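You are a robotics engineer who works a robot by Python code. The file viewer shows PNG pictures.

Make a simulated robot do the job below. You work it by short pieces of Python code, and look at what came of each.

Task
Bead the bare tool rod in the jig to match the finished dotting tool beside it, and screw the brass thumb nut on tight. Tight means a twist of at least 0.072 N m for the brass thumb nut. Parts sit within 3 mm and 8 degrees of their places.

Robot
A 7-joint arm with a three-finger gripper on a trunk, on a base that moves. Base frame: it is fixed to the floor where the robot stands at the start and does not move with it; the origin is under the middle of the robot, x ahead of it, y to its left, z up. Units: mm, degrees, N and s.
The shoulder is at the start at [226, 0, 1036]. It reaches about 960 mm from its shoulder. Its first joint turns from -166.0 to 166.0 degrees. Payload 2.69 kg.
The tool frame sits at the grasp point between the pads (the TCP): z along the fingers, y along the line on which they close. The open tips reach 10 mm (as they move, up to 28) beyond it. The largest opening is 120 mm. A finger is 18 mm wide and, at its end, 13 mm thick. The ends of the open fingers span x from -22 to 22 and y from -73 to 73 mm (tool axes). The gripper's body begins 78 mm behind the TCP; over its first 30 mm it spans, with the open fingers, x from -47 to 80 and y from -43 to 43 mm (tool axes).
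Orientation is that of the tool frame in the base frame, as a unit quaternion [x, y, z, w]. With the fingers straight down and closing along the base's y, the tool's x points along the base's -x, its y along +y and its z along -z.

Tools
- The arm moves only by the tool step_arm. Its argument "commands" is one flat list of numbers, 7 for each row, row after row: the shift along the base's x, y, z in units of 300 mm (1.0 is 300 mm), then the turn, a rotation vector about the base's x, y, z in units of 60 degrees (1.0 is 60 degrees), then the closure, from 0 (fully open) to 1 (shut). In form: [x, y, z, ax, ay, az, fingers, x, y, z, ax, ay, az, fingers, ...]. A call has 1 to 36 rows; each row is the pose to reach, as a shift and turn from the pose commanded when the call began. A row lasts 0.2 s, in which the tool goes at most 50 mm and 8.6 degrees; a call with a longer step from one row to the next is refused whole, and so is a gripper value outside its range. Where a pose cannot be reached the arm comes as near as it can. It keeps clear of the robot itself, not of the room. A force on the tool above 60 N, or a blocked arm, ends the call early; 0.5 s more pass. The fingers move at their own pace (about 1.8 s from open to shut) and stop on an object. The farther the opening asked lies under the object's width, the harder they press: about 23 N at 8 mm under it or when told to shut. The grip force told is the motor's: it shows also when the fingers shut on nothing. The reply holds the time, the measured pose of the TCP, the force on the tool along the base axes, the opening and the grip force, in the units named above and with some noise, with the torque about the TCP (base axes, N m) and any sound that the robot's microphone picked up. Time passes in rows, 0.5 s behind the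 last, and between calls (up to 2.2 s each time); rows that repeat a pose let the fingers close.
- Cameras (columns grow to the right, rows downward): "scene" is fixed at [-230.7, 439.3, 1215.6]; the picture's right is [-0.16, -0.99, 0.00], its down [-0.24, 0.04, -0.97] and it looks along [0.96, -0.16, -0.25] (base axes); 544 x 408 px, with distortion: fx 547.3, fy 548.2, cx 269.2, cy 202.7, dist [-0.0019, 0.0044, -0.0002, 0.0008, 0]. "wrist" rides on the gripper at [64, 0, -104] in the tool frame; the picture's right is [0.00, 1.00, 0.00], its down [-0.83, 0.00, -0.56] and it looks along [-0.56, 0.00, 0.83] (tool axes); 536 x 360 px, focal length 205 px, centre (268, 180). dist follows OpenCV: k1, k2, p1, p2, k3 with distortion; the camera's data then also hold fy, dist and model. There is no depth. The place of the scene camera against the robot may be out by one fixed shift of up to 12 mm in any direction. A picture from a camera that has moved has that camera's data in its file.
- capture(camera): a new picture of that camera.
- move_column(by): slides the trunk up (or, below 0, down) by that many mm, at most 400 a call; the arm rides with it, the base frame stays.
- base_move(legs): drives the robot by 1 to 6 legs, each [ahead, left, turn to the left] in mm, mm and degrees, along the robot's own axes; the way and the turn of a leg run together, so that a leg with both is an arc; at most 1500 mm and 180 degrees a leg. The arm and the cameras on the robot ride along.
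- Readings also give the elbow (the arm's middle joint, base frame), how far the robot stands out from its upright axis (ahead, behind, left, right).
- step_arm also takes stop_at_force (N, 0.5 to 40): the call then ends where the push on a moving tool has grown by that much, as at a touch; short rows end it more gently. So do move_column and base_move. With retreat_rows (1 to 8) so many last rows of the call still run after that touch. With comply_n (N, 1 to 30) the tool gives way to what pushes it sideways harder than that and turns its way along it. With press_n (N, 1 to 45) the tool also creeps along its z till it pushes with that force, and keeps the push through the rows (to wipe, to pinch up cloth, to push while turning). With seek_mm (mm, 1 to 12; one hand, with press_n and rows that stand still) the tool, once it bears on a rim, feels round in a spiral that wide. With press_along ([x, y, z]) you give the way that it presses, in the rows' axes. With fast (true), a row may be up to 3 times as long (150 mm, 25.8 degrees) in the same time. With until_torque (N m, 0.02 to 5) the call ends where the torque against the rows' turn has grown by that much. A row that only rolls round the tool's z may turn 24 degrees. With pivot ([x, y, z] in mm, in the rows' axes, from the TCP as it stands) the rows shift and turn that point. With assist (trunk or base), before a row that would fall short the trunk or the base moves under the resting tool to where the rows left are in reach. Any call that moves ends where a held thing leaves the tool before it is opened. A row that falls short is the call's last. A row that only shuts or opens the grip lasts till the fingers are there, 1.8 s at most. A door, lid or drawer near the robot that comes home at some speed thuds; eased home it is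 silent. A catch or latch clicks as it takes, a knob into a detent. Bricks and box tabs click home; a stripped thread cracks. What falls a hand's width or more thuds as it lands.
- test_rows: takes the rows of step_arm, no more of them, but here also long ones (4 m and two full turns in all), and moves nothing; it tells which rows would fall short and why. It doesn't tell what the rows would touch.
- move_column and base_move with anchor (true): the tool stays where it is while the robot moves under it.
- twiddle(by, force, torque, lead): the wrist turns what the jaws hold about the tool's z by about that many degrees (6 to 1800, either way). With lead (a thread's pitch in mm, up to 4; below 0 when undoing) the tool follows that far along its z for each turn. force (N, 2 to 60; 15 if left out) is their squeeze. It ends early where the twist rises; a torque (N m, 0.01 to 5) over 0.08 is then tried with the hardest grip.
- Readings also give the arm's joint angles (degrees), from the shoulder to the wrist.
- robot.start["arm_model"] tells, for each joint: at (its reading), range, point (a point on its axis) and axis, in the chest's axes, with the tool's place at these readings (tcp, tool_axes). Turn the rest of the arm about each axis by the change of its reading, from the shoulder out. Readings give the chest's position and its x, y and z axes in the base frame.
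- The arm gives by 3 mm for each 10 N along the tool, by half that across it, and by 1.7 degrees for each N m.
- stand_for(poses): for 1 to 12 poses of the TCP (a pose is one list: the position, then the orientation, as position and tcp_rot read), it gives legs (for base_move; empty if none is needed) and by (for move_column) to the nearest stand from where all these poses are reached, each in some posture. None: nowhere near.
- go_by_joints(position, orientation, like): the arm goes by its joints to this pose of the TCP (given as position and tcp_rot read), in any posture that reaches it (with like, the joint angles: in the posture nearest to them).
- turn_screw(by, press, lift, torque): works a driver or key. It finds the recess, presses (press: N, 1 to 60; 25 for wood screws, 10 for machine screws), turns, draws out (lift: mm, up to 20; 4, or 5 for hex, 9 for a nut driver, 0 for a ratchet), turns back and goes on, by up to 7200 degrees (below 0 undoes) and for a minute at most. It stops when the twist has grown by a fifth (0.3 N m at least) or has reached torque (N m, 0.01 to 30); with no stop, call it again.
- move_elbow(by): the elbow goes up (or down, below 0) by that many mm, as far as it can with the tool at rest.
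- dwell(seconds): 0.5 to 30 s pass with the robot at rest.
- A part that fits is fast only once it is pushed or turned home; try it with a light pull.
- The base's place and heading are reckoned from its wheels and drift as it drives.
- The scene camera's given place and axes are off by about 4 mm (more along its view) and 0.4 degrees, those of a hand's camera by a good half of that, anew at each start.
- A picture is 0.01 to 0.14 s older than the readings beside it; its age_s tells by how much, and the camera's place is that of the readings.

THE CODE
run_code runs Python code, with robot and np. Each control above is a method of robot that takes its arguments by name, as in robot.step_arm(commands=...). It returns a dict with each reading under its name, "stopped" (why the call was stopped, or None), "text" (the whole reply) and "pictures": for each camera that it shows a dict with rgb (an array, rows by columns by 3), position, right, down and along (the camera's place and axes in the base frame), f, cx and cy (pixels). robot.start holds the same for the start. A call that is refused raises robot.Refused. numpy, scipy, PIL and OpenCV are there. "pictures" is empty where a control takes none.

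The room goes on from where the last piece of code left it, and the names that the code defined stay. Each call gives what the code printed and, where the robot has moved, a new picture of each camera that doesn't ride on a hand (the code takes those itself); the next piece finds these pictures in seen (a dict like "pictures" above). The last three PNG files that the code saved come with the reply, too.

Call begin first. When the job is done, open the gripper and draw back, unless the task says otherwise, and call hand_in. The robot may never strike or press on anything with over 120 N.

Request:
begin()

```text
The code runs in /workdir/runs/start0.
clock: 0.0
position: [447.6, 370.5, 1061.7]
tcp_rot: [0.0, 1.0, -0.001, 0.0]
force: [-0.1, -0.4, -0.4]
moment: [-0.04, 0.04, -0.01]
finger_gap: 119.9
gripper_force: 0.0
joint angles: [-6.6, 102.8, -60.0, 102.9, 111.0, -115.2, 117.7]
elbow: [568.5, 72.0, 1132.7]
trunk travel left (down, up): [-613.0, 0.0]
robot x, y, heading: [0.3, -0.5, 0.0]
stands out: [635.0, 306.0, 451.0, 306.0]
chest position: [124.7, -0.5, 1036.5]
chest axes: [[1.0, 0.0, 0.0], [0.0, 1.0, 0.0], [0.0, 0.0, 1.0]]
at 0 s; pictures: scene
```

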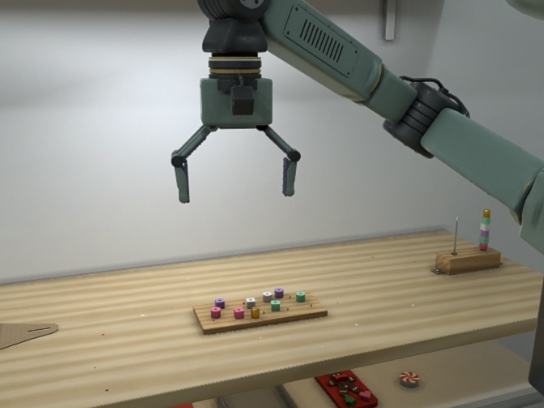

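```python
import numpy as np, cv2
from PIL import Image
print(robot.start.keys())
for k,v in robot.start.items():
    if k not in ('pictures','text'): print(k, v)
p=robot.start['pictures']['scene']
print({k:v for k,v in p.items() if k!='rgb'})
im=Image.fromarray(p['rgb'])
im.crop((170,260,350,360)).resize((1260,700),Image.BICUBIC).save('a.png')
im.crop((410,190,530,300)).resize((960,880),Image.BICUBIC).save('b.png')
w=robot.capture(camera='wrist')
print(w['text'])
pw=w['pictures']['wrist']
print({k:v for k,v in pw.items() if k!='rgb'})
Image.fromarray(pw['rgb']).resize((1072,720),Image.BICUBIC).save('c.png')
```

```text
dict_keys(['stopped', 'text', 'clock', 'position', 'tcp_rot', 'force', 'moment', 'finger_gap', 'gripper_force', 'joint angles', 'elbow', 'trunk travel left (down, up)', 'robot x, y, heading', 'stands out', 'chest position', 'chest axes', 'pictures', 'arm_model'])
stopped None
clock 0.0
position [447.6, 370.5, 1061.7]
tcp_rot [0.0, 1.0, -0.001, 0.0]
force [-0.1, -0.4, -0.4]
moment [-0.04, 0.04, -0.01]
finger_gap 119.9
gripper_force 0.0
joint angles [-6.6, 102.8, -60.0, 102.9, 111.0, -115.2, 117.7]
elbow [568.5, 72.0, 1132.7]
trunk travel left (down, up) [-613.0, 0.0]
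robot x, y, heading [0.3, -0.5, 0.0]
stands out [635.0, 306.0, 451.0, 306.0]
chest position [124.7, -0.5, 1036.5]
chest axes [[1.0, 0.0, 0.0], [0.0, 1.0, 0.0], [0.0, 0.0, 1.0]]
arm_model {'at': [-6.58, 102.76, -60.0, 102.93, 111.0, -115.16, 117.69], 'range': [[-164.0, 164.0], [-66.0, 124.0], [-147.0, 147.0], [2.0, 147.0], [-164.0, 164.0], [-115.0, 115.0], [-172.0, 172.0]], 'point': [[100.0, 0.0, 100.0], [100.0, 0.0, 0.0], [204.6, 12.1, 23.9], [441.4, 70.2, 96.7], [424.7, 173.0, 157.2], [321.7, 369.1, 261.5], [321.7, 369.2, 191.5]], 'axis': [[0.0, 0.0, -1.0], [0.1147, -0.9934, 0.0], [0.9689, 0.1118, 0.2209], [-0.1327, -0.5186, 0.8447], [-0.4204, 0.8012, 0.4259], [0.8855, 0.4646, 0.0001], [-0.0003, 0.0007, -1.0]], 'slides': [False, False, False, False, False, False, False], 'tcp': [321.7, 369.3, 26.1], 'tool_axes': [[-1.0, 0.0001, 0.0003], [0.0001, 1.0, 0.0007], [-0.0003, 0.0007, -1.0]]}
{'position': array([-230.7,  439.3, 1215.6]), 'right': array([-0.1621, -0.9868,  0.    ]), 'down': array([-0.2434,  0.04  , -0.9691]), 'along': array([ 0.9563, -0.1571, -0.2467]), 'f': 547.3, 'cx': 269.2, 'cy': 202.7, 'fy': 548.2, 'dist': array([-0.0019,  0.0044, -0.0002,  0.0008,  0.    ]), 'model': 'radial', 'age_s': 0.028}
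taken
{'position': array([ 383. ,  369. , 1165.9]), 'right': array([-3.9e-03,  1.0e+00,  6.0e-04]), 'down': array([0.8313, 0.0029, 0.5559]), 'along': array([ 0.5559,  0.0026, -0.8313]), 'f': 205.0, 'cx': 268.0, 'cy': 180.0, 'age_s': 0.051}
at 0 s; pictures: a.png, b.png, c.png
```

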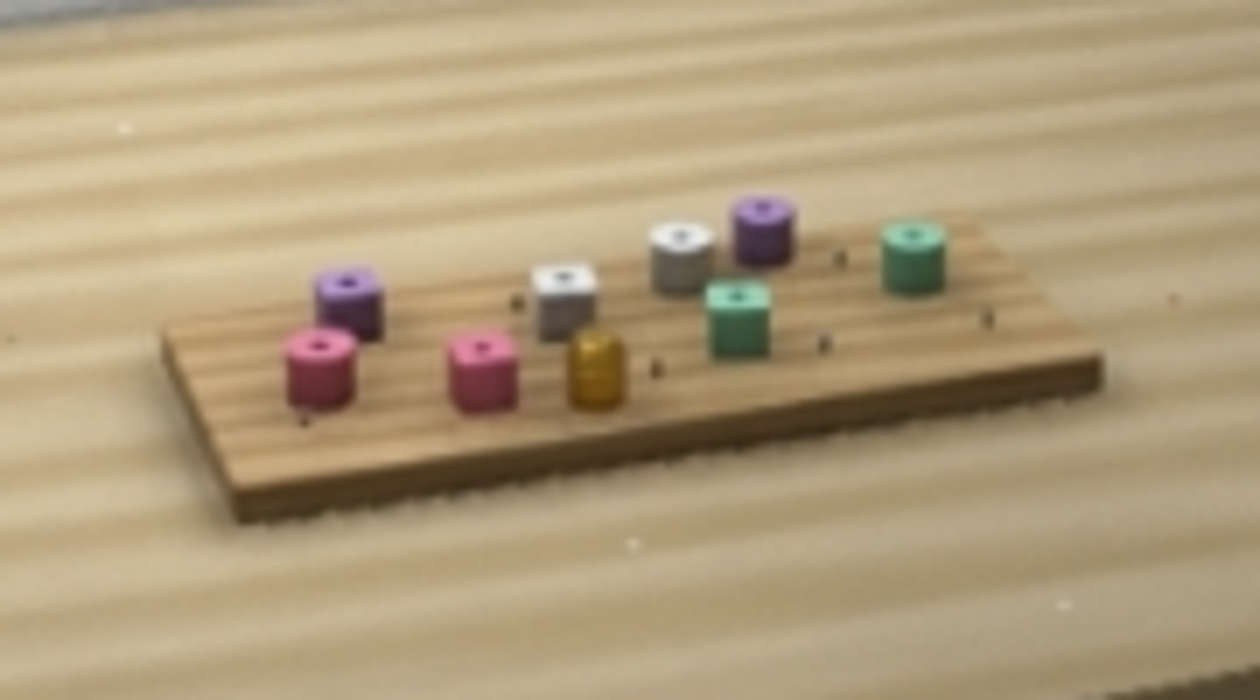

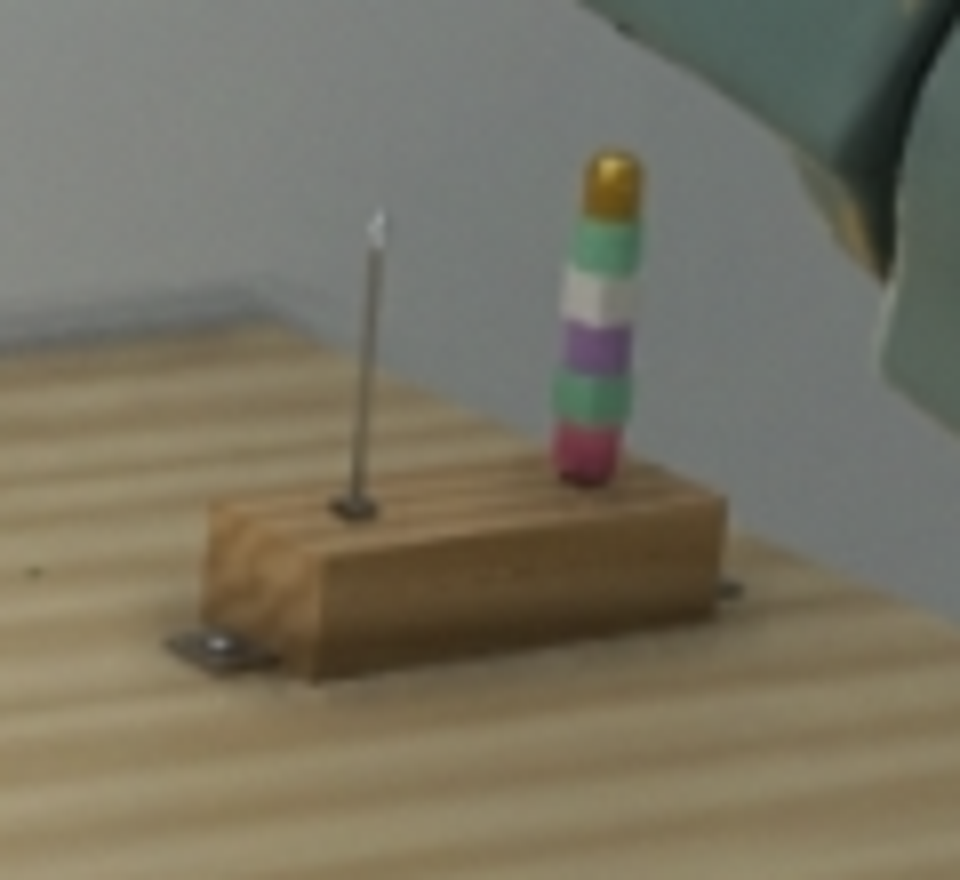

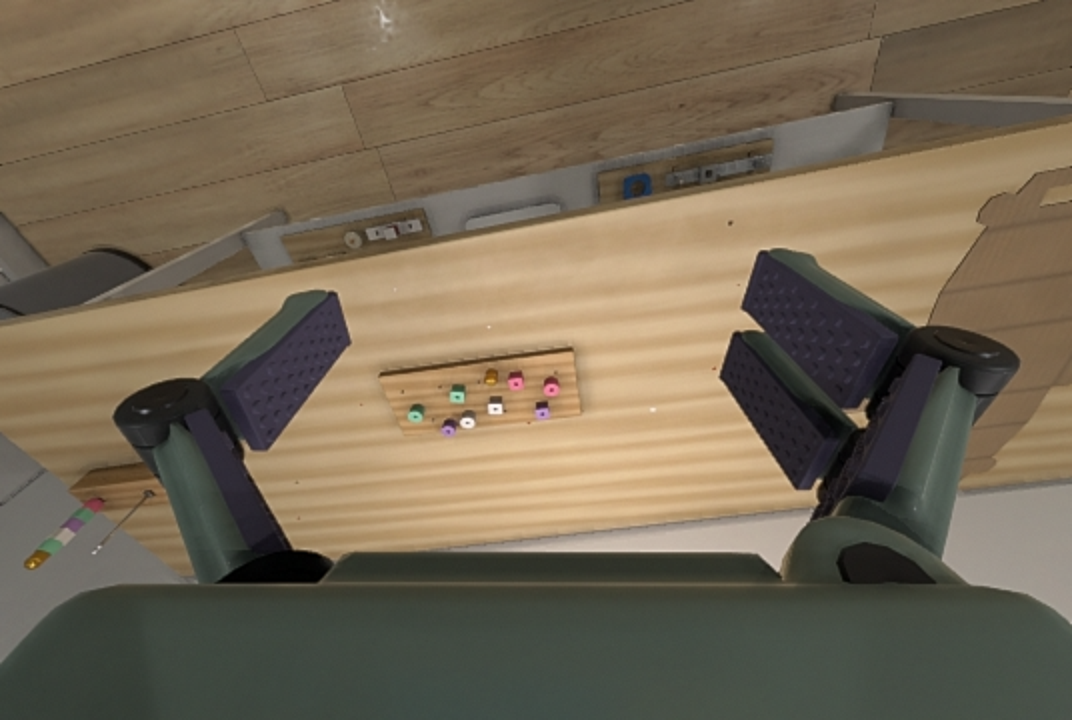

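```python
from scipy.spatial.transform import Rotation as Rot
def ray(p,u,v):
    x=(u-p['cx'])/p['f']; y=(v-p['cy'])/p.get('fy',p['f'])
    if 'dist' in p:
        K=np.array([[p['f'],0,p['cx']],[0,p['fy'],p['cy']],[0,0,1]])
        x,y=cv2.undistortPoints(np.array([[[u,v]]],float),K,np.array(p['dist'],float))[0,0]
    d=x*np.array(p['right'])+y*np.array(p['down'])+np.array(p['along'])
    return np.array(p['position'],float), d/np.linalg.norm(d)
def proj(p,X):
    d=np.array(X,float)-p['position']
    z=d@p['along']
    return np.stack([p['cx']+p['f']*(d@p['right'])/z, p['cy']+p.get('fy',p['f'])*(d@p['down'])/z],-1)
def tri(obs):
    A=np.zeros((3,3));b=np.zeros(3)
    rs=[ray(*o) for o in obs]
    for o,d in rs:
        M=np.eye(3)-np.outer(d,d);A+=M;b+=M@o
    X=np.linalg.solve(A,b)
    return X,[round(float(np.linalg.norm(np.cross(X-o,d))),2) for o,d in rs]
def onz(p,u,v,z):
    o,d=ray(p,u,v);return o+d*(z-o[2])/d[2]
ps=p
def A(u,v): return (170+(u+.5)/7-.5,260+(v+.5)/7-.5)
def B(u,v): return (410+(u+.5)/8-.5,190+(v+.5)/8-.5)
def C(u,v): return ((u+.5)/2-.5,(v+.5)/2-.5)
for n,a,c in [('pinkR',A(320,346),C(552,387)),('pinkC',A(482,347),C(516,382)),('purC',A(347,283),C(543,412)),('whC',A(563,277),C(495,407)),('whR',A(680,237),C(467,422)),('purR',A(763,208),C(448,430)),('grC',A(737,296),C(457,395)),('grR',A(912,235),C(415,414)),('nut',A(596,335),C(491,378)),('corner',A(238,488),C(574,350)),('corner2',A(1102,355),C(380,375)),('rodtip',B(379,212),C(94,553)),('rodbase',B(353,505),C(149,494)),('modeltop',B(615,152),C(28,566))]:
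    print(n,*tri([(ps,*a),(pw,*c)]))
```

```text
pinkR [669.00863444 388.3536523  792.7675239 ] [0.31, 0.31]
pinkC [662.11393636 347.54620406 792.63618708] [0.54, 0.54]
purC [706.98048117 378.60779074 792.36203659] [0.38, 0.38]
whC [697.88892939 322.06627114 794.08391261] [0.63, 0.63]
whR [723.64685469 286.55106117 791.85639104] [0.79, 0.79]
purR [735.25453074 261.94862966 793.64711752] [0.37, 0.37]
grC [680.49769035 278.72541916 793.35608885] [0.43, 0.43]
grR [708.42351536 225.91763344 794.72935524] [0.37, 0.37]
nut [652.30371732 319.96502837 798.40725109] [0.22, 0.22]
corner [629.69283836 412.08605417 775.36804512] [0.33, 0.33]
corner2 [664.81281629 185.82741184 776.30069348] [1.18, 1.18]
rodtip [ 845.3122567  -154.64048277  889.34709416] [1.31, 1.31]
rodbase [ 843.37493373 -153.58650332  805.70746414] [0.86, 0.86]
modeltop [ 855.67030541 -229.46610934  899.92668909] [1.78, 1.78]
at 0 s; pictures: none, as the robot has not moved
```

```python
for n,(u,v) in dict(backL=(0,284),backR=(443,230),frontL=(100,404),frontR=(535,322),rightedge=(540,270)).items():
    print(n,onz(ps,u,v,765).round())
R0=Rot.from_quat([0,1,0,0])
def Rz(a): return Rot.from_euler('z',a,degrees=True)
def Ry(a): return Rot.from_euler('y',a,degrees=True)
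def Rx(a): return Rot.from_euler('x',a,degrees=True)
S=dict(pos=np.array(robot.start['position']),R=Rot.from_quat(robot.start['tcp_rot']),g=0.0,last=robot.start)
def rows_to(pos,R=None,g=None,step=40,astep=7,hold=0,p0=None,Rs=None):
    p0=S['pos'] if p0 is None else p0; Rs=S['R'] if Rs is None else Rs
    R=Rs if R is None else R; g=S['g'] if g is None else g
    d=np.array(pos,float)-p0; rv=(R*Rs.inv()).as_rotvec(degrees=True)
    n=max(1,int(np.ceil(max(np.linalg.norm(d)/step,np.linalg.norm(rv)/astep))))
    rows=[list(d*k/n/300)+list(rv*k/n/60)+[g] for k in range(1,n+1)]
    rows+= [rows[-1]]*hold
    return rows
def flat(rows): return [float(x) for r in rows for x in r]
for P,Rr in [((690,310,860),R0),((844,-154,930),R0),((844,-154,820),R0),((690,310,795),R0)]:
    r=robot.test_rows(commands=flat(rows_to(P,Rr)))
    print(r['text'])
print(robot.stand_for(poses=[[690,310,795,0,1,0,0],[844,-154,930,0,1,0,0],[844,-154,820,0,1,0,0],[669,390,795,0,1,0,0]])['text'])
```

```text
backL [923. 826. 765.]
backR [1133. -276.  765.]
frontL [455. 561. 765.]
frontR [ 581. -178.  765.]
rightedge [ 812. -349.  765.]
every row is in reach
every row is in reach
every row is in reach
every row is in reach
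legs: [[75.0, 0.0, 0.0]]
by: 0.0
at 0 s; pictures: scene
```

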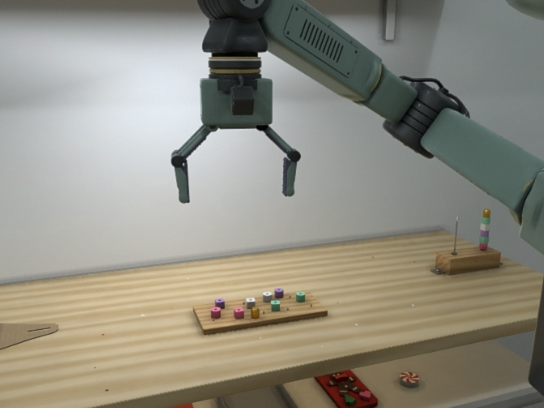

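```python
def brief(r):
    print('t',r.get('clock'),'pos',r['position'],'rot',r['tcp_rot'],'F',r['force'],'M',r['moment'],'gap',r['finger_gap'],'gf',r['gripper_force'],'stop',r['stopped'])
def go(pos=None,R=None,g=None,step=40,astep=7,hold=1,quiet=False,**kw):
    pos=S['pos'].copy() if pos is None else np.array(pos,float)
    R=S['R'] if R is None else R; g=S['g'] if g is None else g
    rows=rows_to(pos,R,g,step,astep,hold)
    assert len(rows)<=36,len(rows)
    r=robot.step_arm(commands=flat(rows),**kw)
    S['last']=r; S['g']=g
    if r['stopped']:
        S['pos']=np.array(r['position']);S['R']=Rot.from_quat(r['tcp_rot'])
        print(r['text'])
    else:
        S['pos']=pos;S['R']=R
        if not quiet: brief(r)
    return r
PICS={}
def cap(name=None,cam='wrist'):
    r=robot.capture(camera=cam); p=r['pictures'][cam]
    p['tcp']=np.array(S['last']['position']);p['rot']=Rot.from_quat(S['last']['tcp_rot'])
    if name: PICS[name]=p
    return p
def show(p,fn,box=None,k=2,marks=None):
    im=Image.fromarray(p['rgb'])
    if box is None: box=(0,0,im.width,im.height)
    box=tuple(int(round(b)) for b in box)
    a=np.array(im.crop(box).resize(((box[2]-box[0])*k,(box[3]-box[1])*k),Image.BICUBIC))
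    if k>=4:
        st=10 if k>=6 else 20
        for u in range(-(-box[0]//st)*st,box[2],st):
            x=int((u-box[0]+.5)*k); cv2.line(a,(x,0),(x,8),(255,0,0),1); cv2.putText(a,str(u),(x-12,20),0,0.4,(255,0,0),1)
        for v in range(-(-box[1]//st)*st,box[3],st):
            y=int((v-box[1]+.5)*k); cv2.line(a,(0,y),(8,y),(255,0,0),1); cv2.putText(a,str(v),(10,y+4),0,0.4,(255,0,0),1)
    if marks is not None:
        for u,v in marks:
            cv2.circle(a,(int(round((u-box[0]+.5)*k-.5)),int(round((v-box[1]+.5)*k-.5))),1,(255,0,0),-1)
    Image.fromarray(a).save(fn)
r=go((680,310,880),R0)
print(r['text'])
p=cap('t1');show(p,'a.png')
```

```text
t 2.2 pos [679.0, 310.0, 880.0] rot [0.0, 1.0, -0.001, -0.001] F [-0.3, -1.3, -0.2] M [0.01, -0.03, -0.02] gap 119.9 gf 0.2 stop None
clock: 2.2
position: [679.0, 310.0, 880.0]
tcp_rot: [0.0, 1.0, -0.001, -0.001]
force: [-0.3, -1.3, -0.2]
moment: [0.01, -0.03, -0.02]
finger_gap: 119.9
gripper_force: 0.2
joint angles: [11.7, 96.3, -84.8, 91.3, 96.5, -95.0, 80.1]
elbow: [582.3, -36.9, 1078.9]
joints allow a turn about the tool's z of: [90.0, -250.0]
trunk travel left (down, up): [-613.0, 0.0]
robot x, y, heading: [0.3, -0.5, 0.0]
stands out: [726.0, 306.0, 391.0, 306.0]
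chest position: [125.1, 1.3, 1037.5]
chest axes: [[1.0, 0.0, 0.0], [0.0, 1.0, -0.0001], [0.0, 0.0001, 1.0]]
at 2 s; pictures: scene, a.png
```

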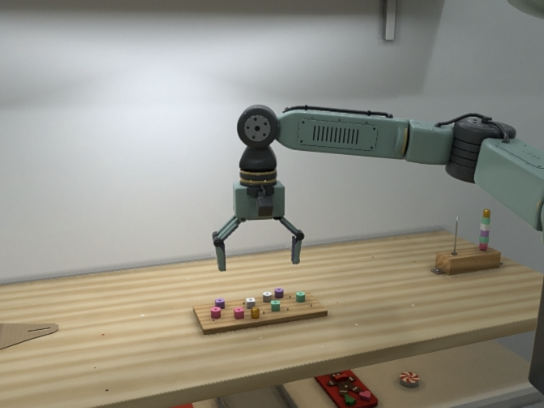

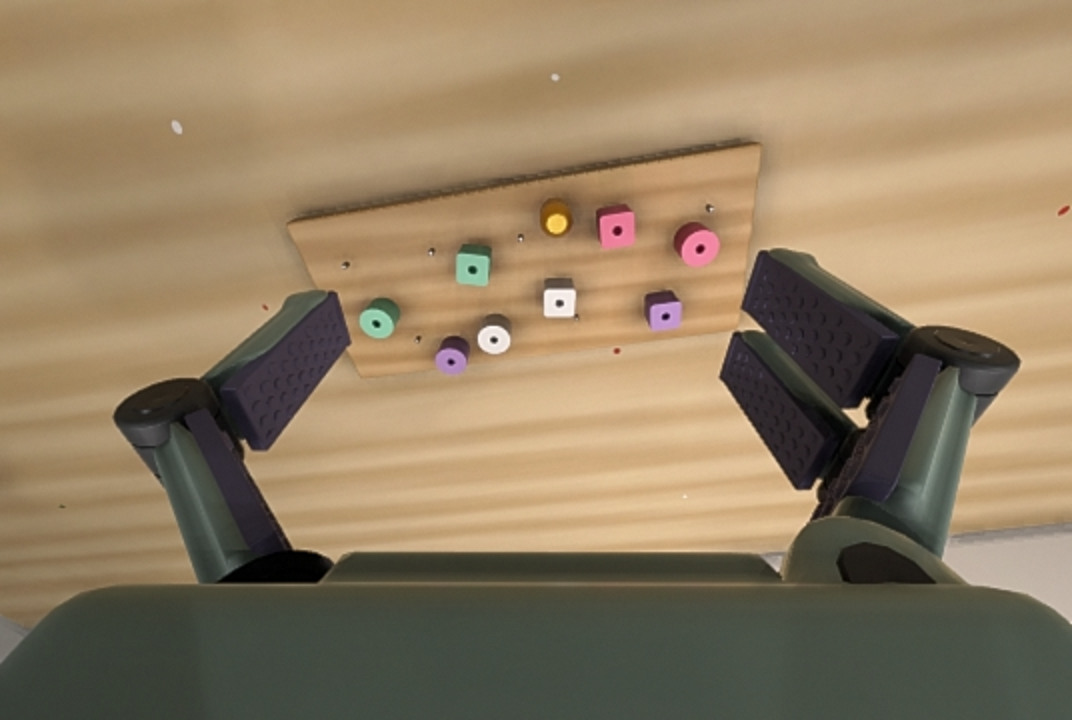

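```python
show(PICS['t1'],'a.png',(140,60,390,200),5)
go((700,100,980))
go((780,-190,980))
p=cap('j1');show(p,'b.png')
```

```text
t 4.1 pos [698.4, 98.9, 979.7] rot [0.0, 1.0, 0.0, 0.0] F [1.0, 0.1, -0.3] M [0.02, 0.0, -0.01] gap 119.9 gf 0.1 stop None
t 6.3 pos [782.3, -190.8, 980.6] rot [0.0, 1.0, 0.0, -0.001] F [0.1, -0.4, 0.2] M [-0.05, 0.02, 0.02] gap 119.9 gf 0.0 stop None
at 6 s; pictures: scene, a.png, b.png
```

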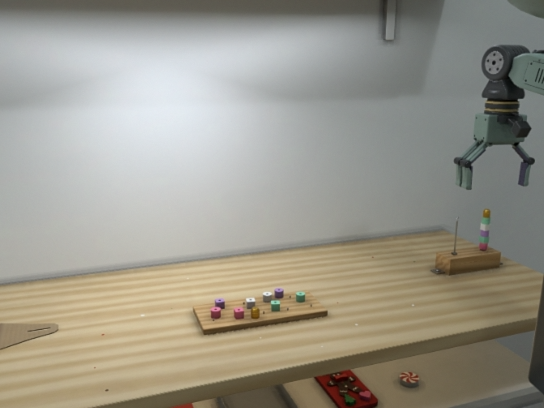

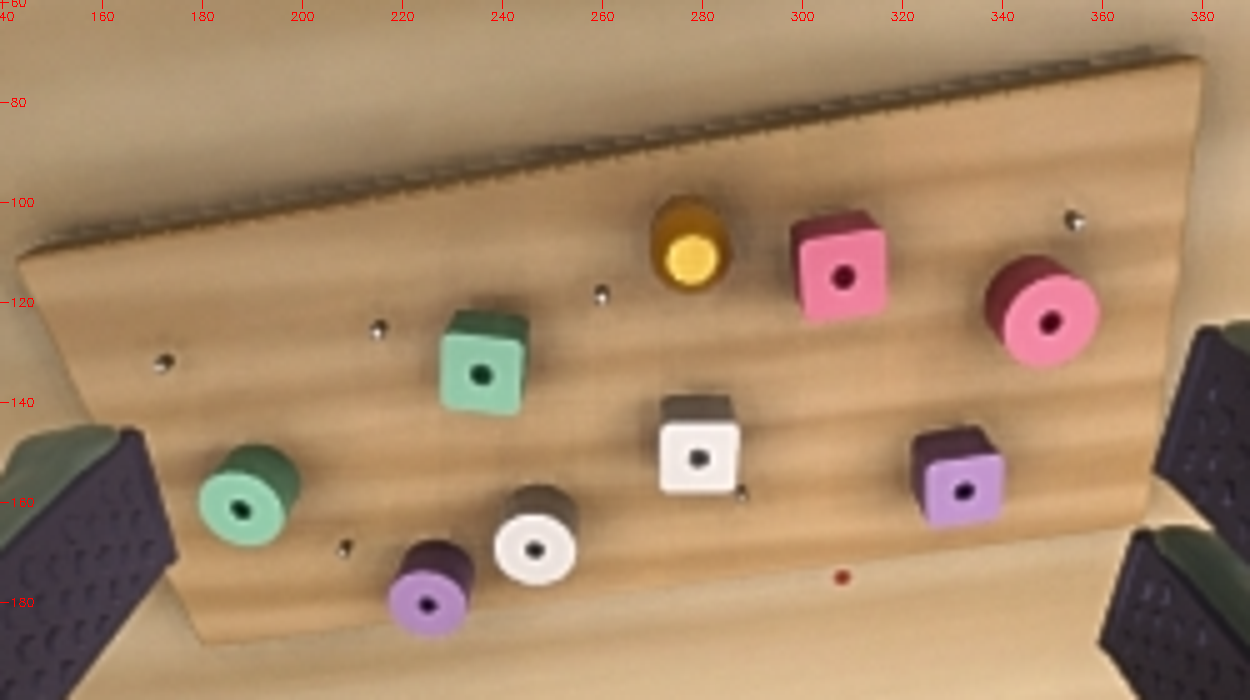

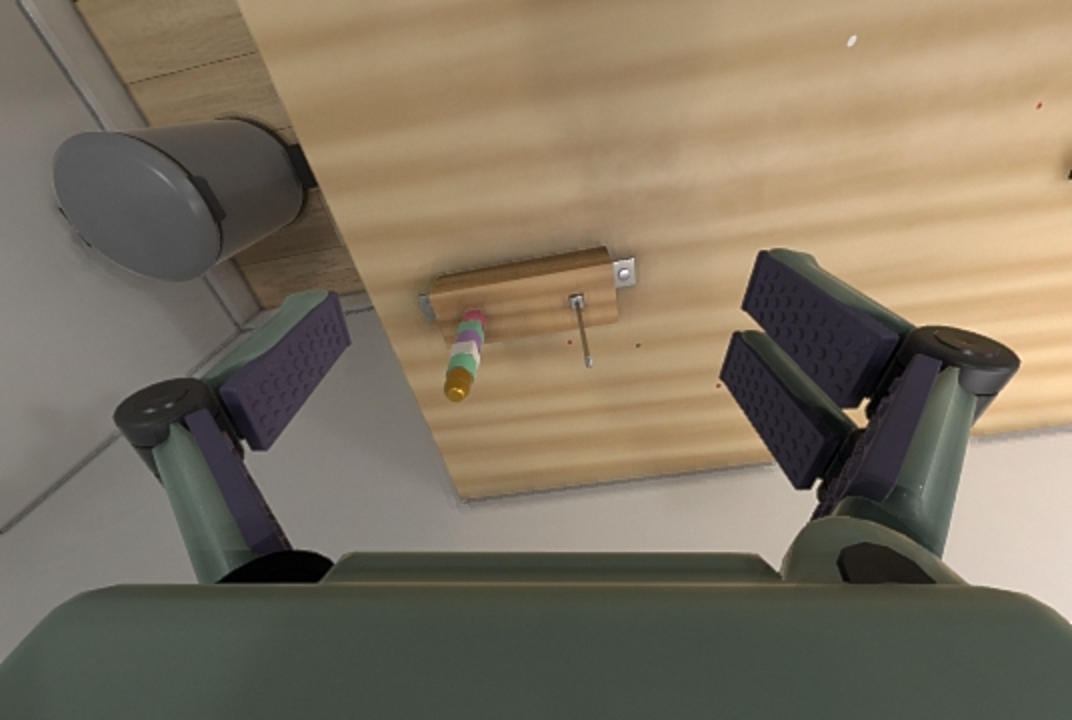

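```python
for g in (0.3,0.5,0.7,0.8,0.9,1.0):
    r=go(g=g,hold=2,quiet=True); print(g,r['finger_gap'],r['gripper_force'])
    cap('g%.1f'%g)
show(PICS['g1.0'],'a.png'); show(PICS['g0.8'],'b.png')
go(g=0.45,hold=2)
go((770,-229,930))
go((785,-229,865),R=Ry(-15)*R0,step=25)
p=cap('j2');show(p,'c.png')
```

```text
0.3 84.0 0.0
0.5 60.0 0.1
0.7 36.0 0.0
0.8 23.9 0.1
0.9 11.9 0.1
1.0 0.0 18.9
t 15.2 pos [782.4, -191.0, 980.5] rot [0.0, 1.0, 0.0, -0.001] F [0.6, 0.6, 1.0] M [0.02, -0.01, 0.0] gap 66.4 gf 0.1 stop None
t 16.1 pos [771.1, -230.5, 930.0] rot [-0.001, 1.0, 0.0, -0.001] F [-1.0, 0.0, 0.0] M [-0.02, 0.0, -0.01] gap 66.4 gf 0.0 stop None
t 17.0 pos [785.5, -230.3, 866.6] rot [0.0, 0.991, 0.001, 0.131] F [-0.3, 0.0, 0.6] M [0.04, 0.01, 0.01] gap 66.4 gf 0.1 stop None
at 17 s; pictures: scene, a.png, b.png, c.png
```

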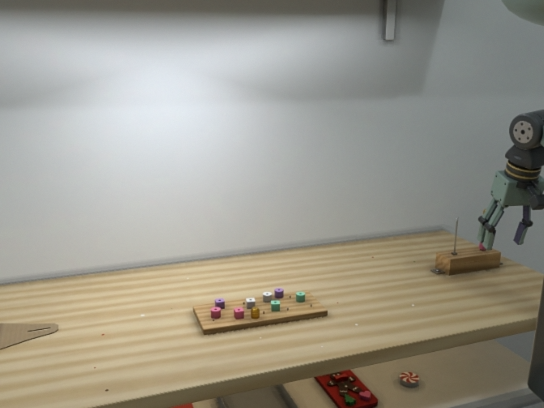

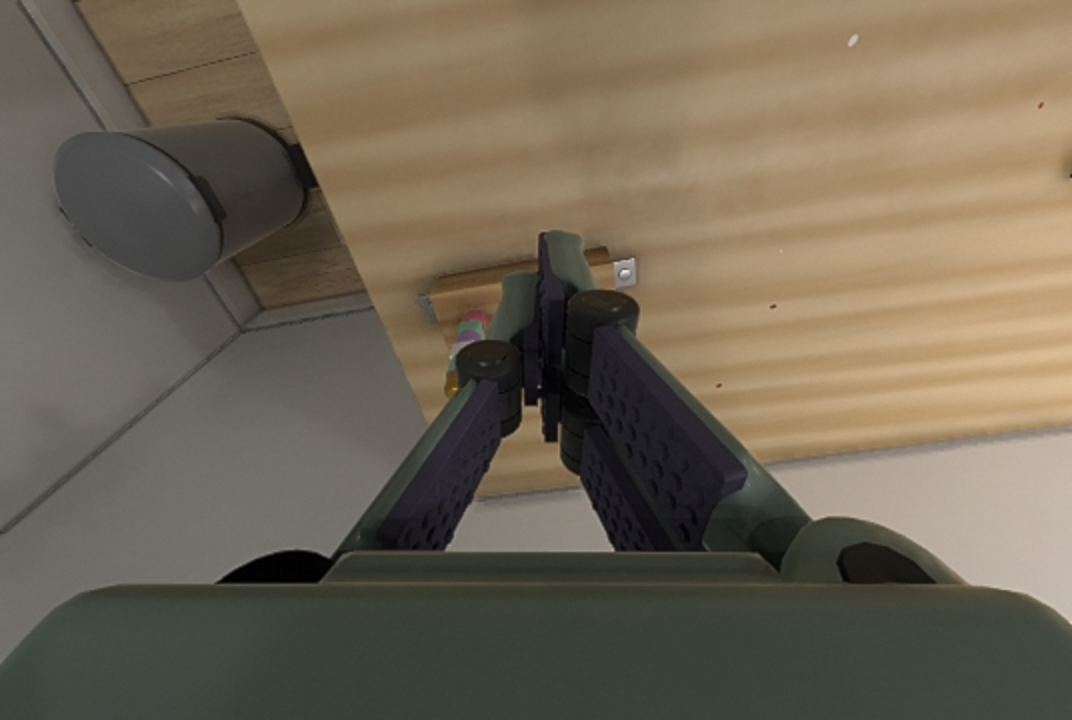

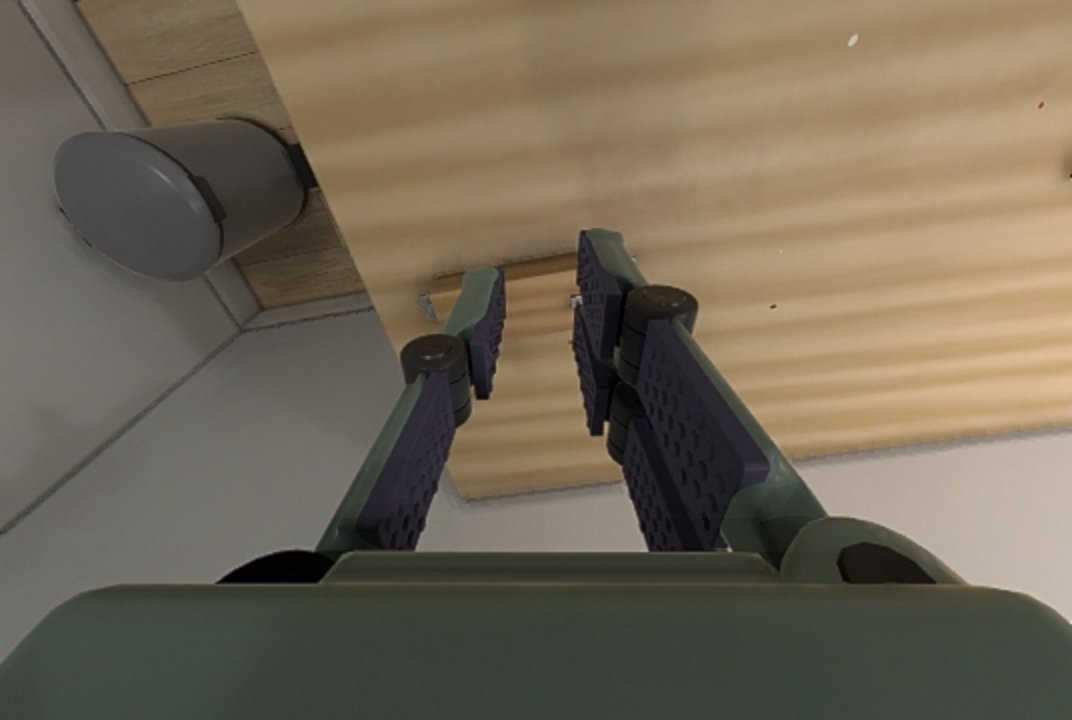

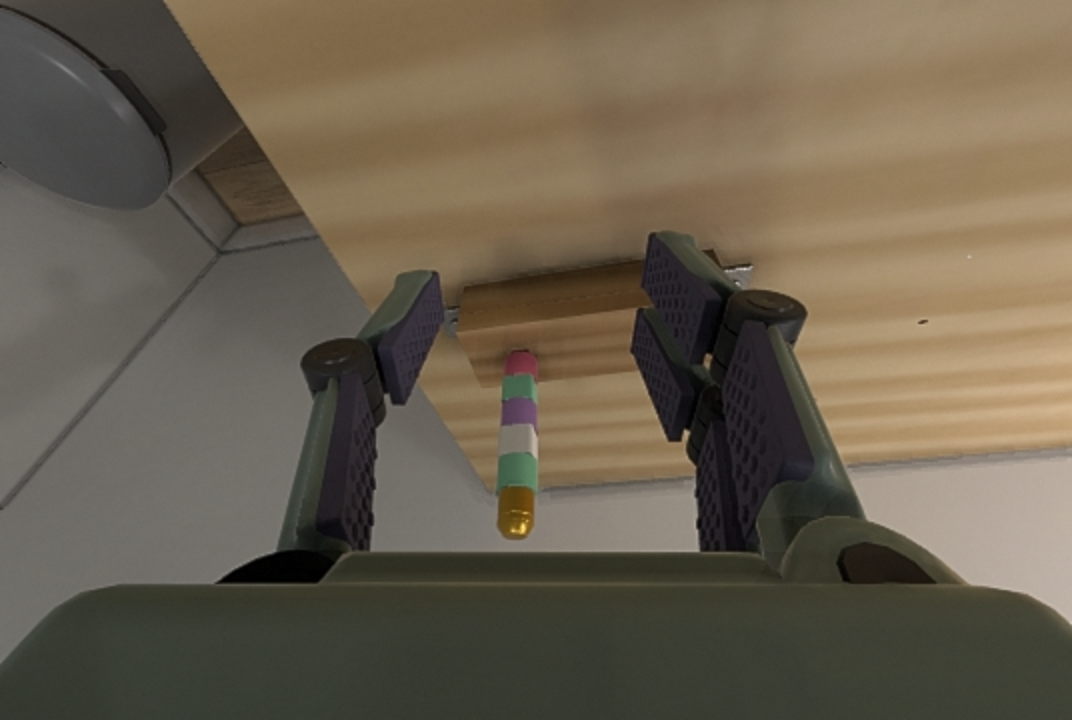

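```python
def capavg(name=None,n=4,cam='wrist'):
    ps_=[cap(None,cam) for _ in range(n)]
    p=dict(ps_[0]); p['rgb']=np.mean([q['rgb'].astype(float) for q in ps_],0).round().astype(np.uint8)
    p['frgb']=np.mean([q['rgb'].astype(float) for q in ps_],0)
    for k in ('position','right','down','along'): p[k]=np.mean([q[k] for q in ps_],0)
    if name: PICS[name]=p
    return p
def crop(p,X,w,h,k,flip=False):
    u,v=proj(p,X); u=int(round(u));v=int(round(v))
    im=Image.fromarray(p['rgb']).crop((u-w//2,v-h//2,u+w//2,v+h//2)).resize((w*k,h*k),Image.LANCZOS)
    return np.array(im.rotate(180) if flip else im)
M=(856,-229,853)
p2=capavg('j2')
go((800,-229,905),R=R0,step=25); p3=capavg('j3')
go((825,-229,935),R=R0,step=25); p4=capavg('j4')
Image.fromarray(np.hstack([crop(q,M,44,120,8,True) for q in (p2,p3,p4)])).save('a.png')
show(p3,'b.png')
```

```text
t 18.1 pos [800.2, -229.7, 906.7] rot [-0.001, 1.0, 0.001, -0.001] F [-0.1, 0.7, 0.4] M [0.0, 0.02, -0.01] gap 66.4 gf 0.0 stop None
t 19.2 pos [825.3, -229.3, 936.7] rot [-0.001, 1.0, 0.0, 0.0] F [0.4, -0.4, -0.4] M [-0.01, -0.01, 0.01] gap 66.4 gf 0.0 stop None
at 19 s; pictures: scene, a.png, b.png
```

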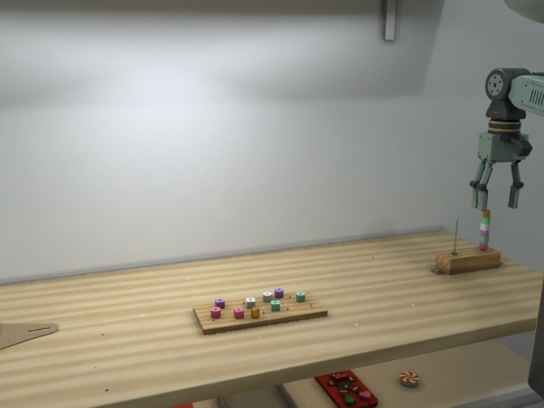

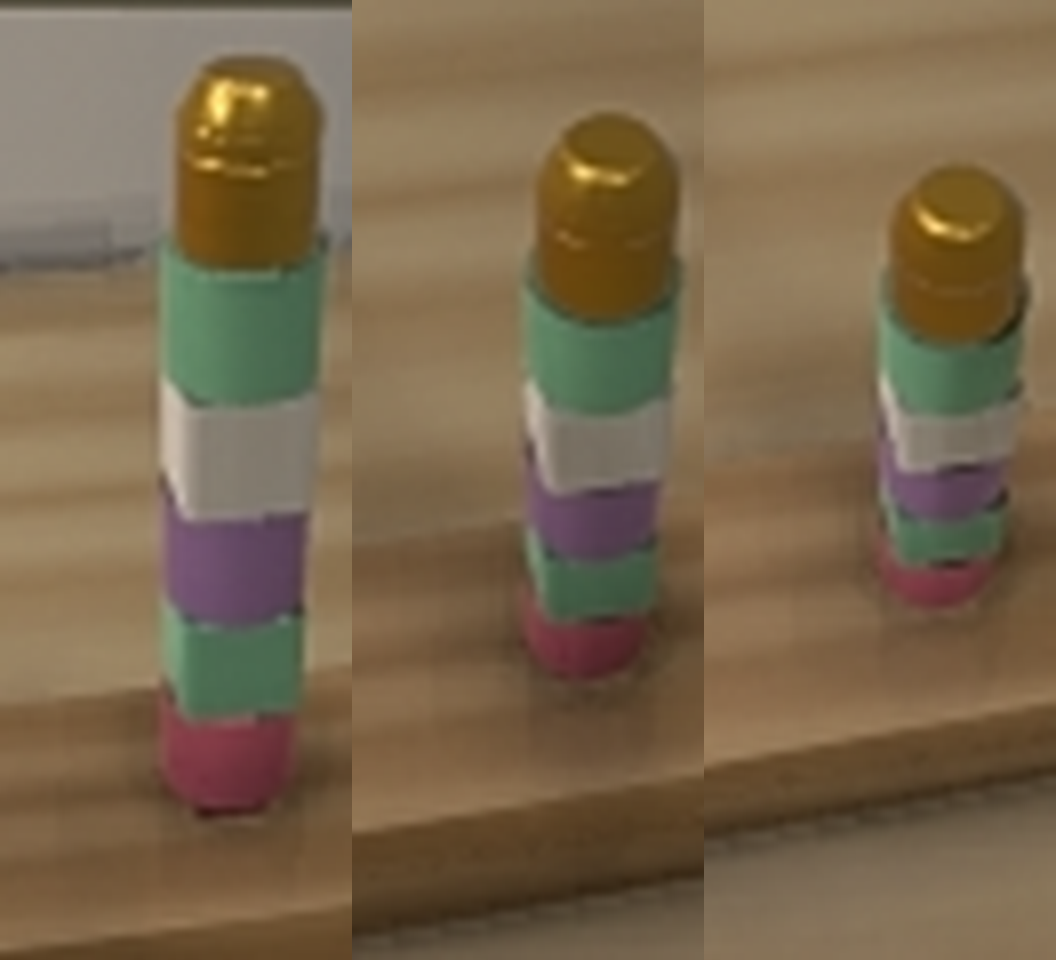

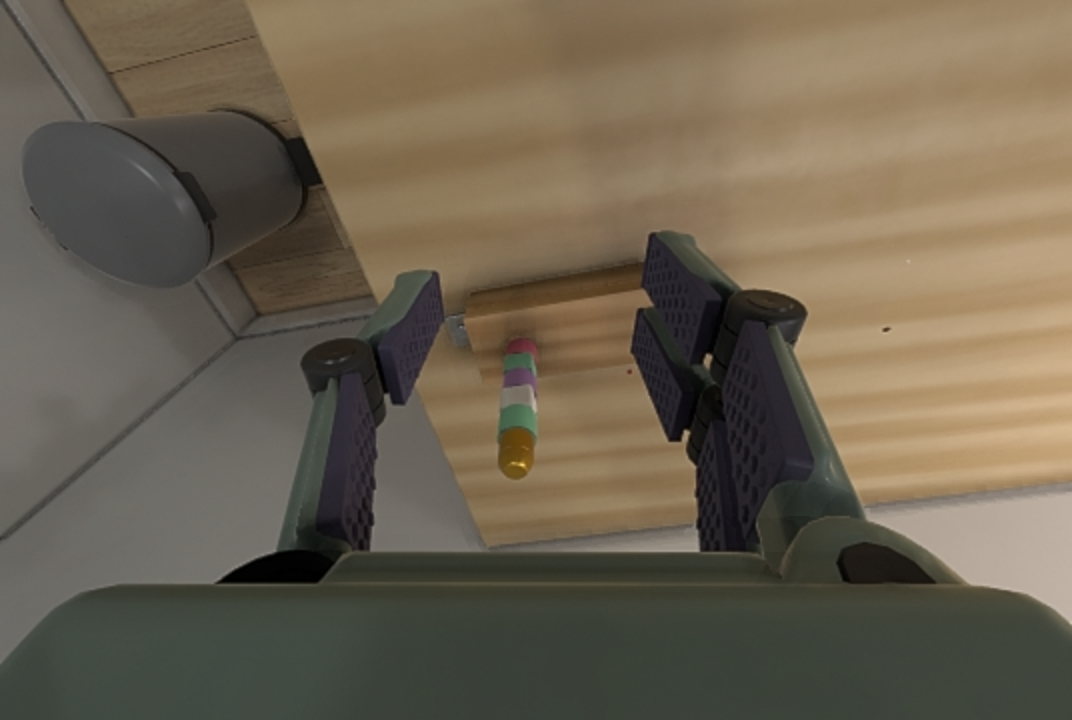

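```python
go((830,-200,960),g=0.55)
ROD=np.array([844,-154,889.])
views=[]
for i,(yaw,off,z) in enumerate([(0,0,935),(-45,0,935),(45,0,935),(90,0,935),(0,-40,935)]):
    go((844+off,-154,z),R=Rz(yaw)*R0,hold=3)
    print(S['last']['joint angles'])
    views.append(capavg('r%d'%i))
go((815,-154,890),R=R0,step=20,hold=3); views.append(capavg('r5'))
Image.fromarray(np.hstack([crop(q,ROD-[0,0,30],30,110,7,True) for q in views])).save('a.png')
show(views[-1],'b.png')
```

```text
t 20.0 pos [829.9, -203.5, 960.4] rot [-0.001, 1.0, 0.0, 0.0] F [0.5, 0.1, 0.3] M [0.04, -0.01, 0.01] gap 54.6 gf 0.1 stop None
t 21.0 pos [844.3, -154.7, 933.7] rot [-0.001, 1.0, 0.0, 0.0] F [0.9, 0.4, 0.4] M [-0.01, -0.01, 0.03] gap 54.6 gf 0.0 stop None
[45.7, 101.0, -84.6, 62.2, 97.4, -99.9, 17.6]
t 23.1 pos [844.4, -156.0, 934.5] rot [0.383, 0.924, -0.001, 0.001] F [-0.4, 0.0, 0.2] M [0.0, 0.0, -0.02] gap 54.6 gf 0.0 stop None
[46.1, 101.5, -85.8, 62.7, 98.4, -99.0, 62.7]
t 26.4 pos [843.1, -154.9, 935.4] rot [-0.381, 0.924, 0.002, 0.0] F [0.6, 1.0, -1.2] M [-0.02, -0.01, -0.02] gap 54.6 gf 0.1 stop None
[45.8, 100.1, -82.6, 62.2, 95.8, -101.2, -27.3]
t 28.5 pos [843.1, -155.2, 935.7] rot [0.709, -0.706, -0.002, 0.0] F [-0.7, 1.3, 0.1] M [0.02, 0.01, -0.03] gap 54.6 gf 0.1 stop None
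[45.6, 99.6, -81.9, 62.1, 94.9, -101.8, -72.5]
t 31.8 pos [803.4, -153.9, 935.8] rot [0.0, 1.0, 0.0, 0.001] F [-0.4, 0.6, -0.3] M [-0.01, 0.0, -0.04] gap 54.6 gf 0.0 stop None
[53.4, 100.9, -82.6, 75.2, 98.8, -99.7, 23.2]
t 33.1 pos [815.0, -156.0, 890.4] rot [-0.001, 1.0, 0.0, 0.001] F [0.2, -0.1, 0.4] M [0.04, -0.03, 0.04] gap 54.6 gf 0.1 stop None
at 33 s; pictures: scene, a.png, b.png
```

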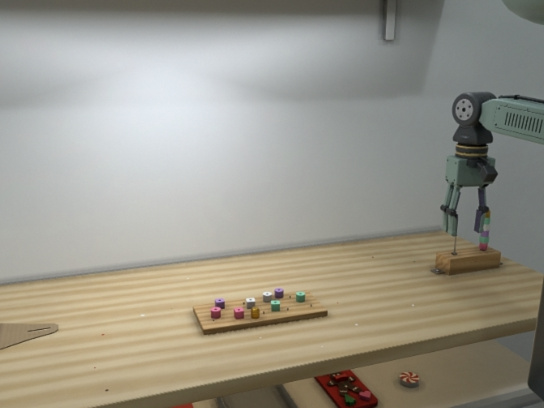

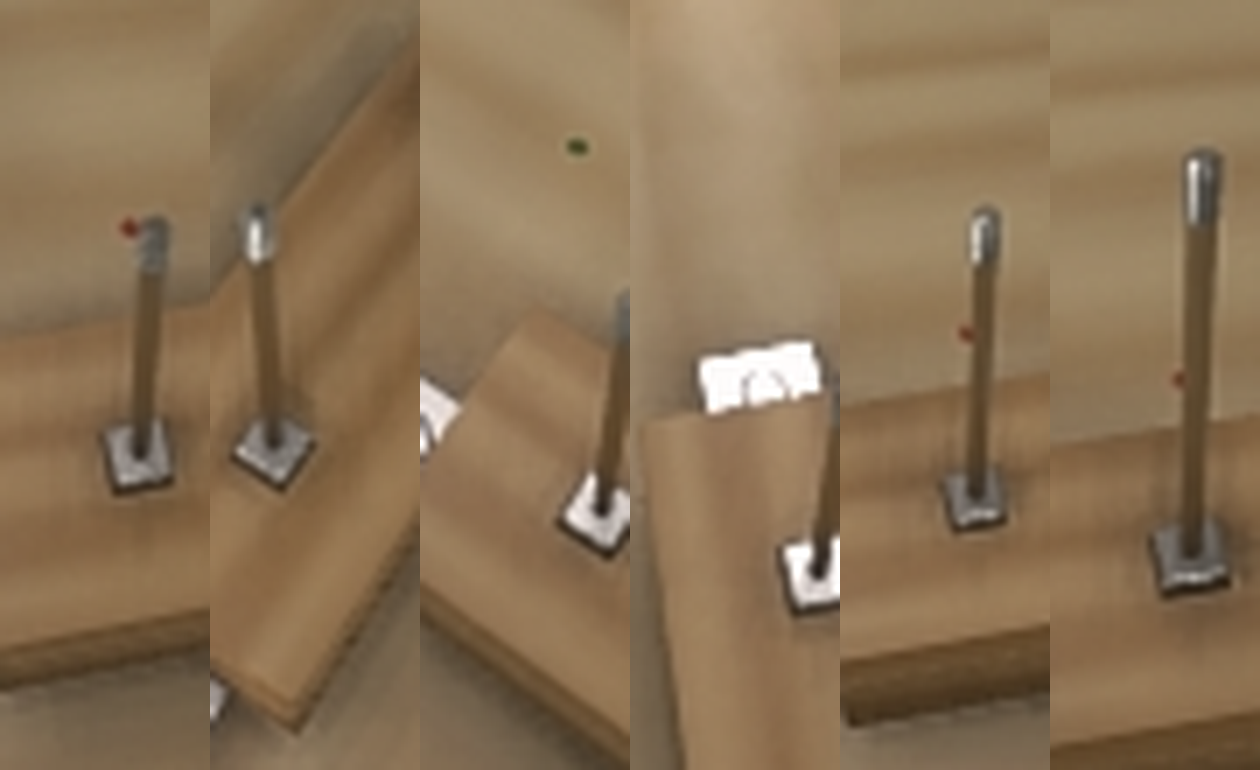

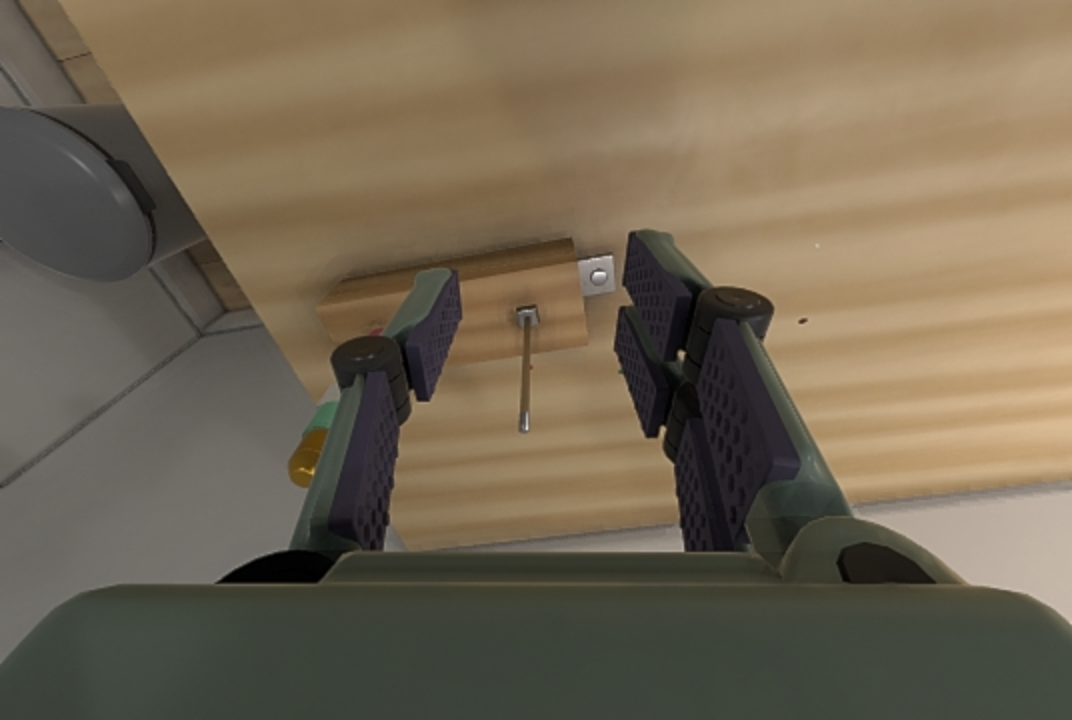

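```python
go((800,-140,960),hold=0)
go((720,100,960),hold=0,g=0.0)
cal=[]
def campose_in_tool(p):
    Rt=p['rot']; return Rt.inv().apply(p['position']-p['tcp']).round(2)
for i,(pos,R) in enumerate([((690,300,870),R0),((700,280,830),R0),((680,350,830),R0),((690,300,850),Rz(-45)*R0),((690,300,850),Rz(-80)*R0),((690,300,850),Rz(45)*R0),((690,300,850),Rz(90)*R0),((690,300,850),Rz(135)*R0),((690,300,850),Rz(179)*R0),((690,300,900),Rz(90)*R0),((660,300,850),Ry(-20)*R0),((720,300,850),Ry(12)*R0)]):
    go(pos,R=R,hold=3)
    p=capavg('c%d'%i); cal.append(p); print(campose_in_tool(p))
Image.fromarray(np.vstack([np.hstack([q['rgb'] for q in cal[i:i+3]]) for i in (0,3,6,9)])).save('a.png')
for _ in range(5):
    r=robot.dwell(seconds=0.5); q=robot.capture(camera='wrist')['pictures']['wrist']; print(r['position'],r['tcp_rot'],q['position'],q['along'],q['right'])
```

```text
t 34.0 pos [800.7, -139.3, 961.8] rot [-0.001, 1.0, 0.0, 0.002] F [0.1, 0.6, 0.2] M [0.02, 0.01, 0.03] gap 54.6 gf 0.0 stop None
t 35.8 pos [719.7, 98.0, 960.0] rot [0.0, 1.0, 0.0, 0.001] F [-0.7, -0.2, -0.4] M [0.0, -0.01, 0.02] gap 120.0 gf 0.0 stop None
t 37.9 pos [688.3, 298.9, 870.0] rot [0.0, 1.0, 0.002, 0.001] F [0.1, -0.1, -0.7] M [-0.02, 0.03, 0.03] gap 120.0 gf 0.1 stop None
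[  63.2     1.41 -102.42]
t 39.0 pos [700.3, 279.9, 830.0] rot [0.0, 1.0, 0.002, 0.0] F [-0.1, -0.2, -0.3] M [-0.01, 0.04, 0.01] gap 120.0 gf 0.1 stop None
[  65.     -0.58 -103.8 ]
t 40.1 pos [680.3, 348.9, 829.7] rot [0.0, 1.0, 0.002, 0.0] F [-0.3, -0.3, 0.1] M [-0.01, -0.03, -0.01] gap 120.0 gf 0.0 stop None
[  64.5    -0.59 -103.1 ]
t 42.2 pos [690.8, 298.7, 852.2] rot [0.384, 0.923, 0.002, 0.001] F [0.4, 0.8, -0.3] M [0.01, 0.0, 0.02] gap 120.0 gf 0.0 stop None
[  64.74   -0.31 -102.92]
t 43.9 pos [688.9, 300.5, 851.3] rot [0.644, 0.765, 0.0, 0.001] F [-0.9, 0.3, 0.3] M [-0.01, 0.01, 0.02] gap 120.0 gf 0.1 stop None
[ 6.320e+01 -7.000e-02 -1.028e+02]
t 48.2 pos [690.5, 299.4, 849.0] rot [-0.382, 0.924, 0.002, 0.001] F [0.2, 0.6, 0.9] M [0.03, 0.02, 0.01] gap 120.0 gf 0.2 stop None
[  64.49    1.42 -104.31]
t 50.3 pos [690.7, 299.0, 849.2] rot [-0.707, 0.707, 0.0, -0.001] F [0.2, 0.4, 0.5] M [-0.01, -0.02, 0.0] gap 120.0 gf 0.1 stop None
[  63.15    0.85 -105.31]
t 52.4 pos [691.0, 299.3, 849.0] rot [0.923, -0.384, 0.001, 0.0] F [0.1, 0.4, -0.7] M [-0.02, -0.01, 0.01] gap 120.0 gf 0.1 stop None
[  62.63    0.79 -103.79]
t 54.5 pos [690.8, 298.9, 849.4] rot [1.0, -0.009, 0.0, 0.001] F [-0.2, 0.3, -0.3] M [-0.02, 0.0, -0.02] gap 120.0 gf 0.1 stop None
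[  61.98   -1.81 -103.6 ]
t 57.8 pos [689.0, 299.1, 900.1] rot [-0.707, 0.707, 0.003, -0.002] F [0.5, -0.1, -0.1] M [-0.01, 0.02, -0.02] gap 120.0 gf 0.0 stop None
[  63.06   -0.58 -102.1 ]
t 61.3 pos [660.0, 298.3, 849.9] rot [-0.001, 0.985, 0.001, 0.171] F [-0.1, 0.1, -0.1] M [-0.02, 0.04, -0.02] gap 120.0 gf 0.2 stop None
[ 6.3390e+01 -6.0000e-02 -1.0448e+02]
t 63.0 pos [719.3, 298.7, 851.6] rot [-0.001, 0.995, 0.002, -0.105] F [-0.5, 0.6, 0.5] M [0.02, 0.02, -0.01] gap 120.0 gf 0.1 stop None
[  64.09   -1.56 -102.9 ]
[719.3, 298.6, 851.8] [-0.001, 0.995, 0.002, -0.104] [677.9 296.6 965.7] [ 0.3734  0.0088 -0.9276] [-0.006  1.     0.007]
[719.3, 298.6, 851.8] [-0.001, 0.995, 0.002, -0.104] [677.9 296.6 965.7] [ 0.3735  0.0088 -0.9276] [-0.006  1.     0.007]
[719.3, 298.6, 851.8] [-0.001, 0.995, 0.002, -0.104] [677.9 296.6 965.7] [ 0.3734  0.0088 -0.9276] [-0.006  1.     0.007]
[719.3, 298.6, 851.8] [-0.001, 0.995, 0.002, -0.104] [677.9 296.6 965.7] [ 0.3734  0.0088 -0.9276] [-0.006  1.     0.007]
[719.4, 298.6, 851.7] [-0.001, 0.995, 0.002, -0.104] [677.9 296.6 965.7] [ 0.3734  0.0088 -0.9276] [-0.006  1.     0.007]
at 66 s; pictures: scene, a.png
```

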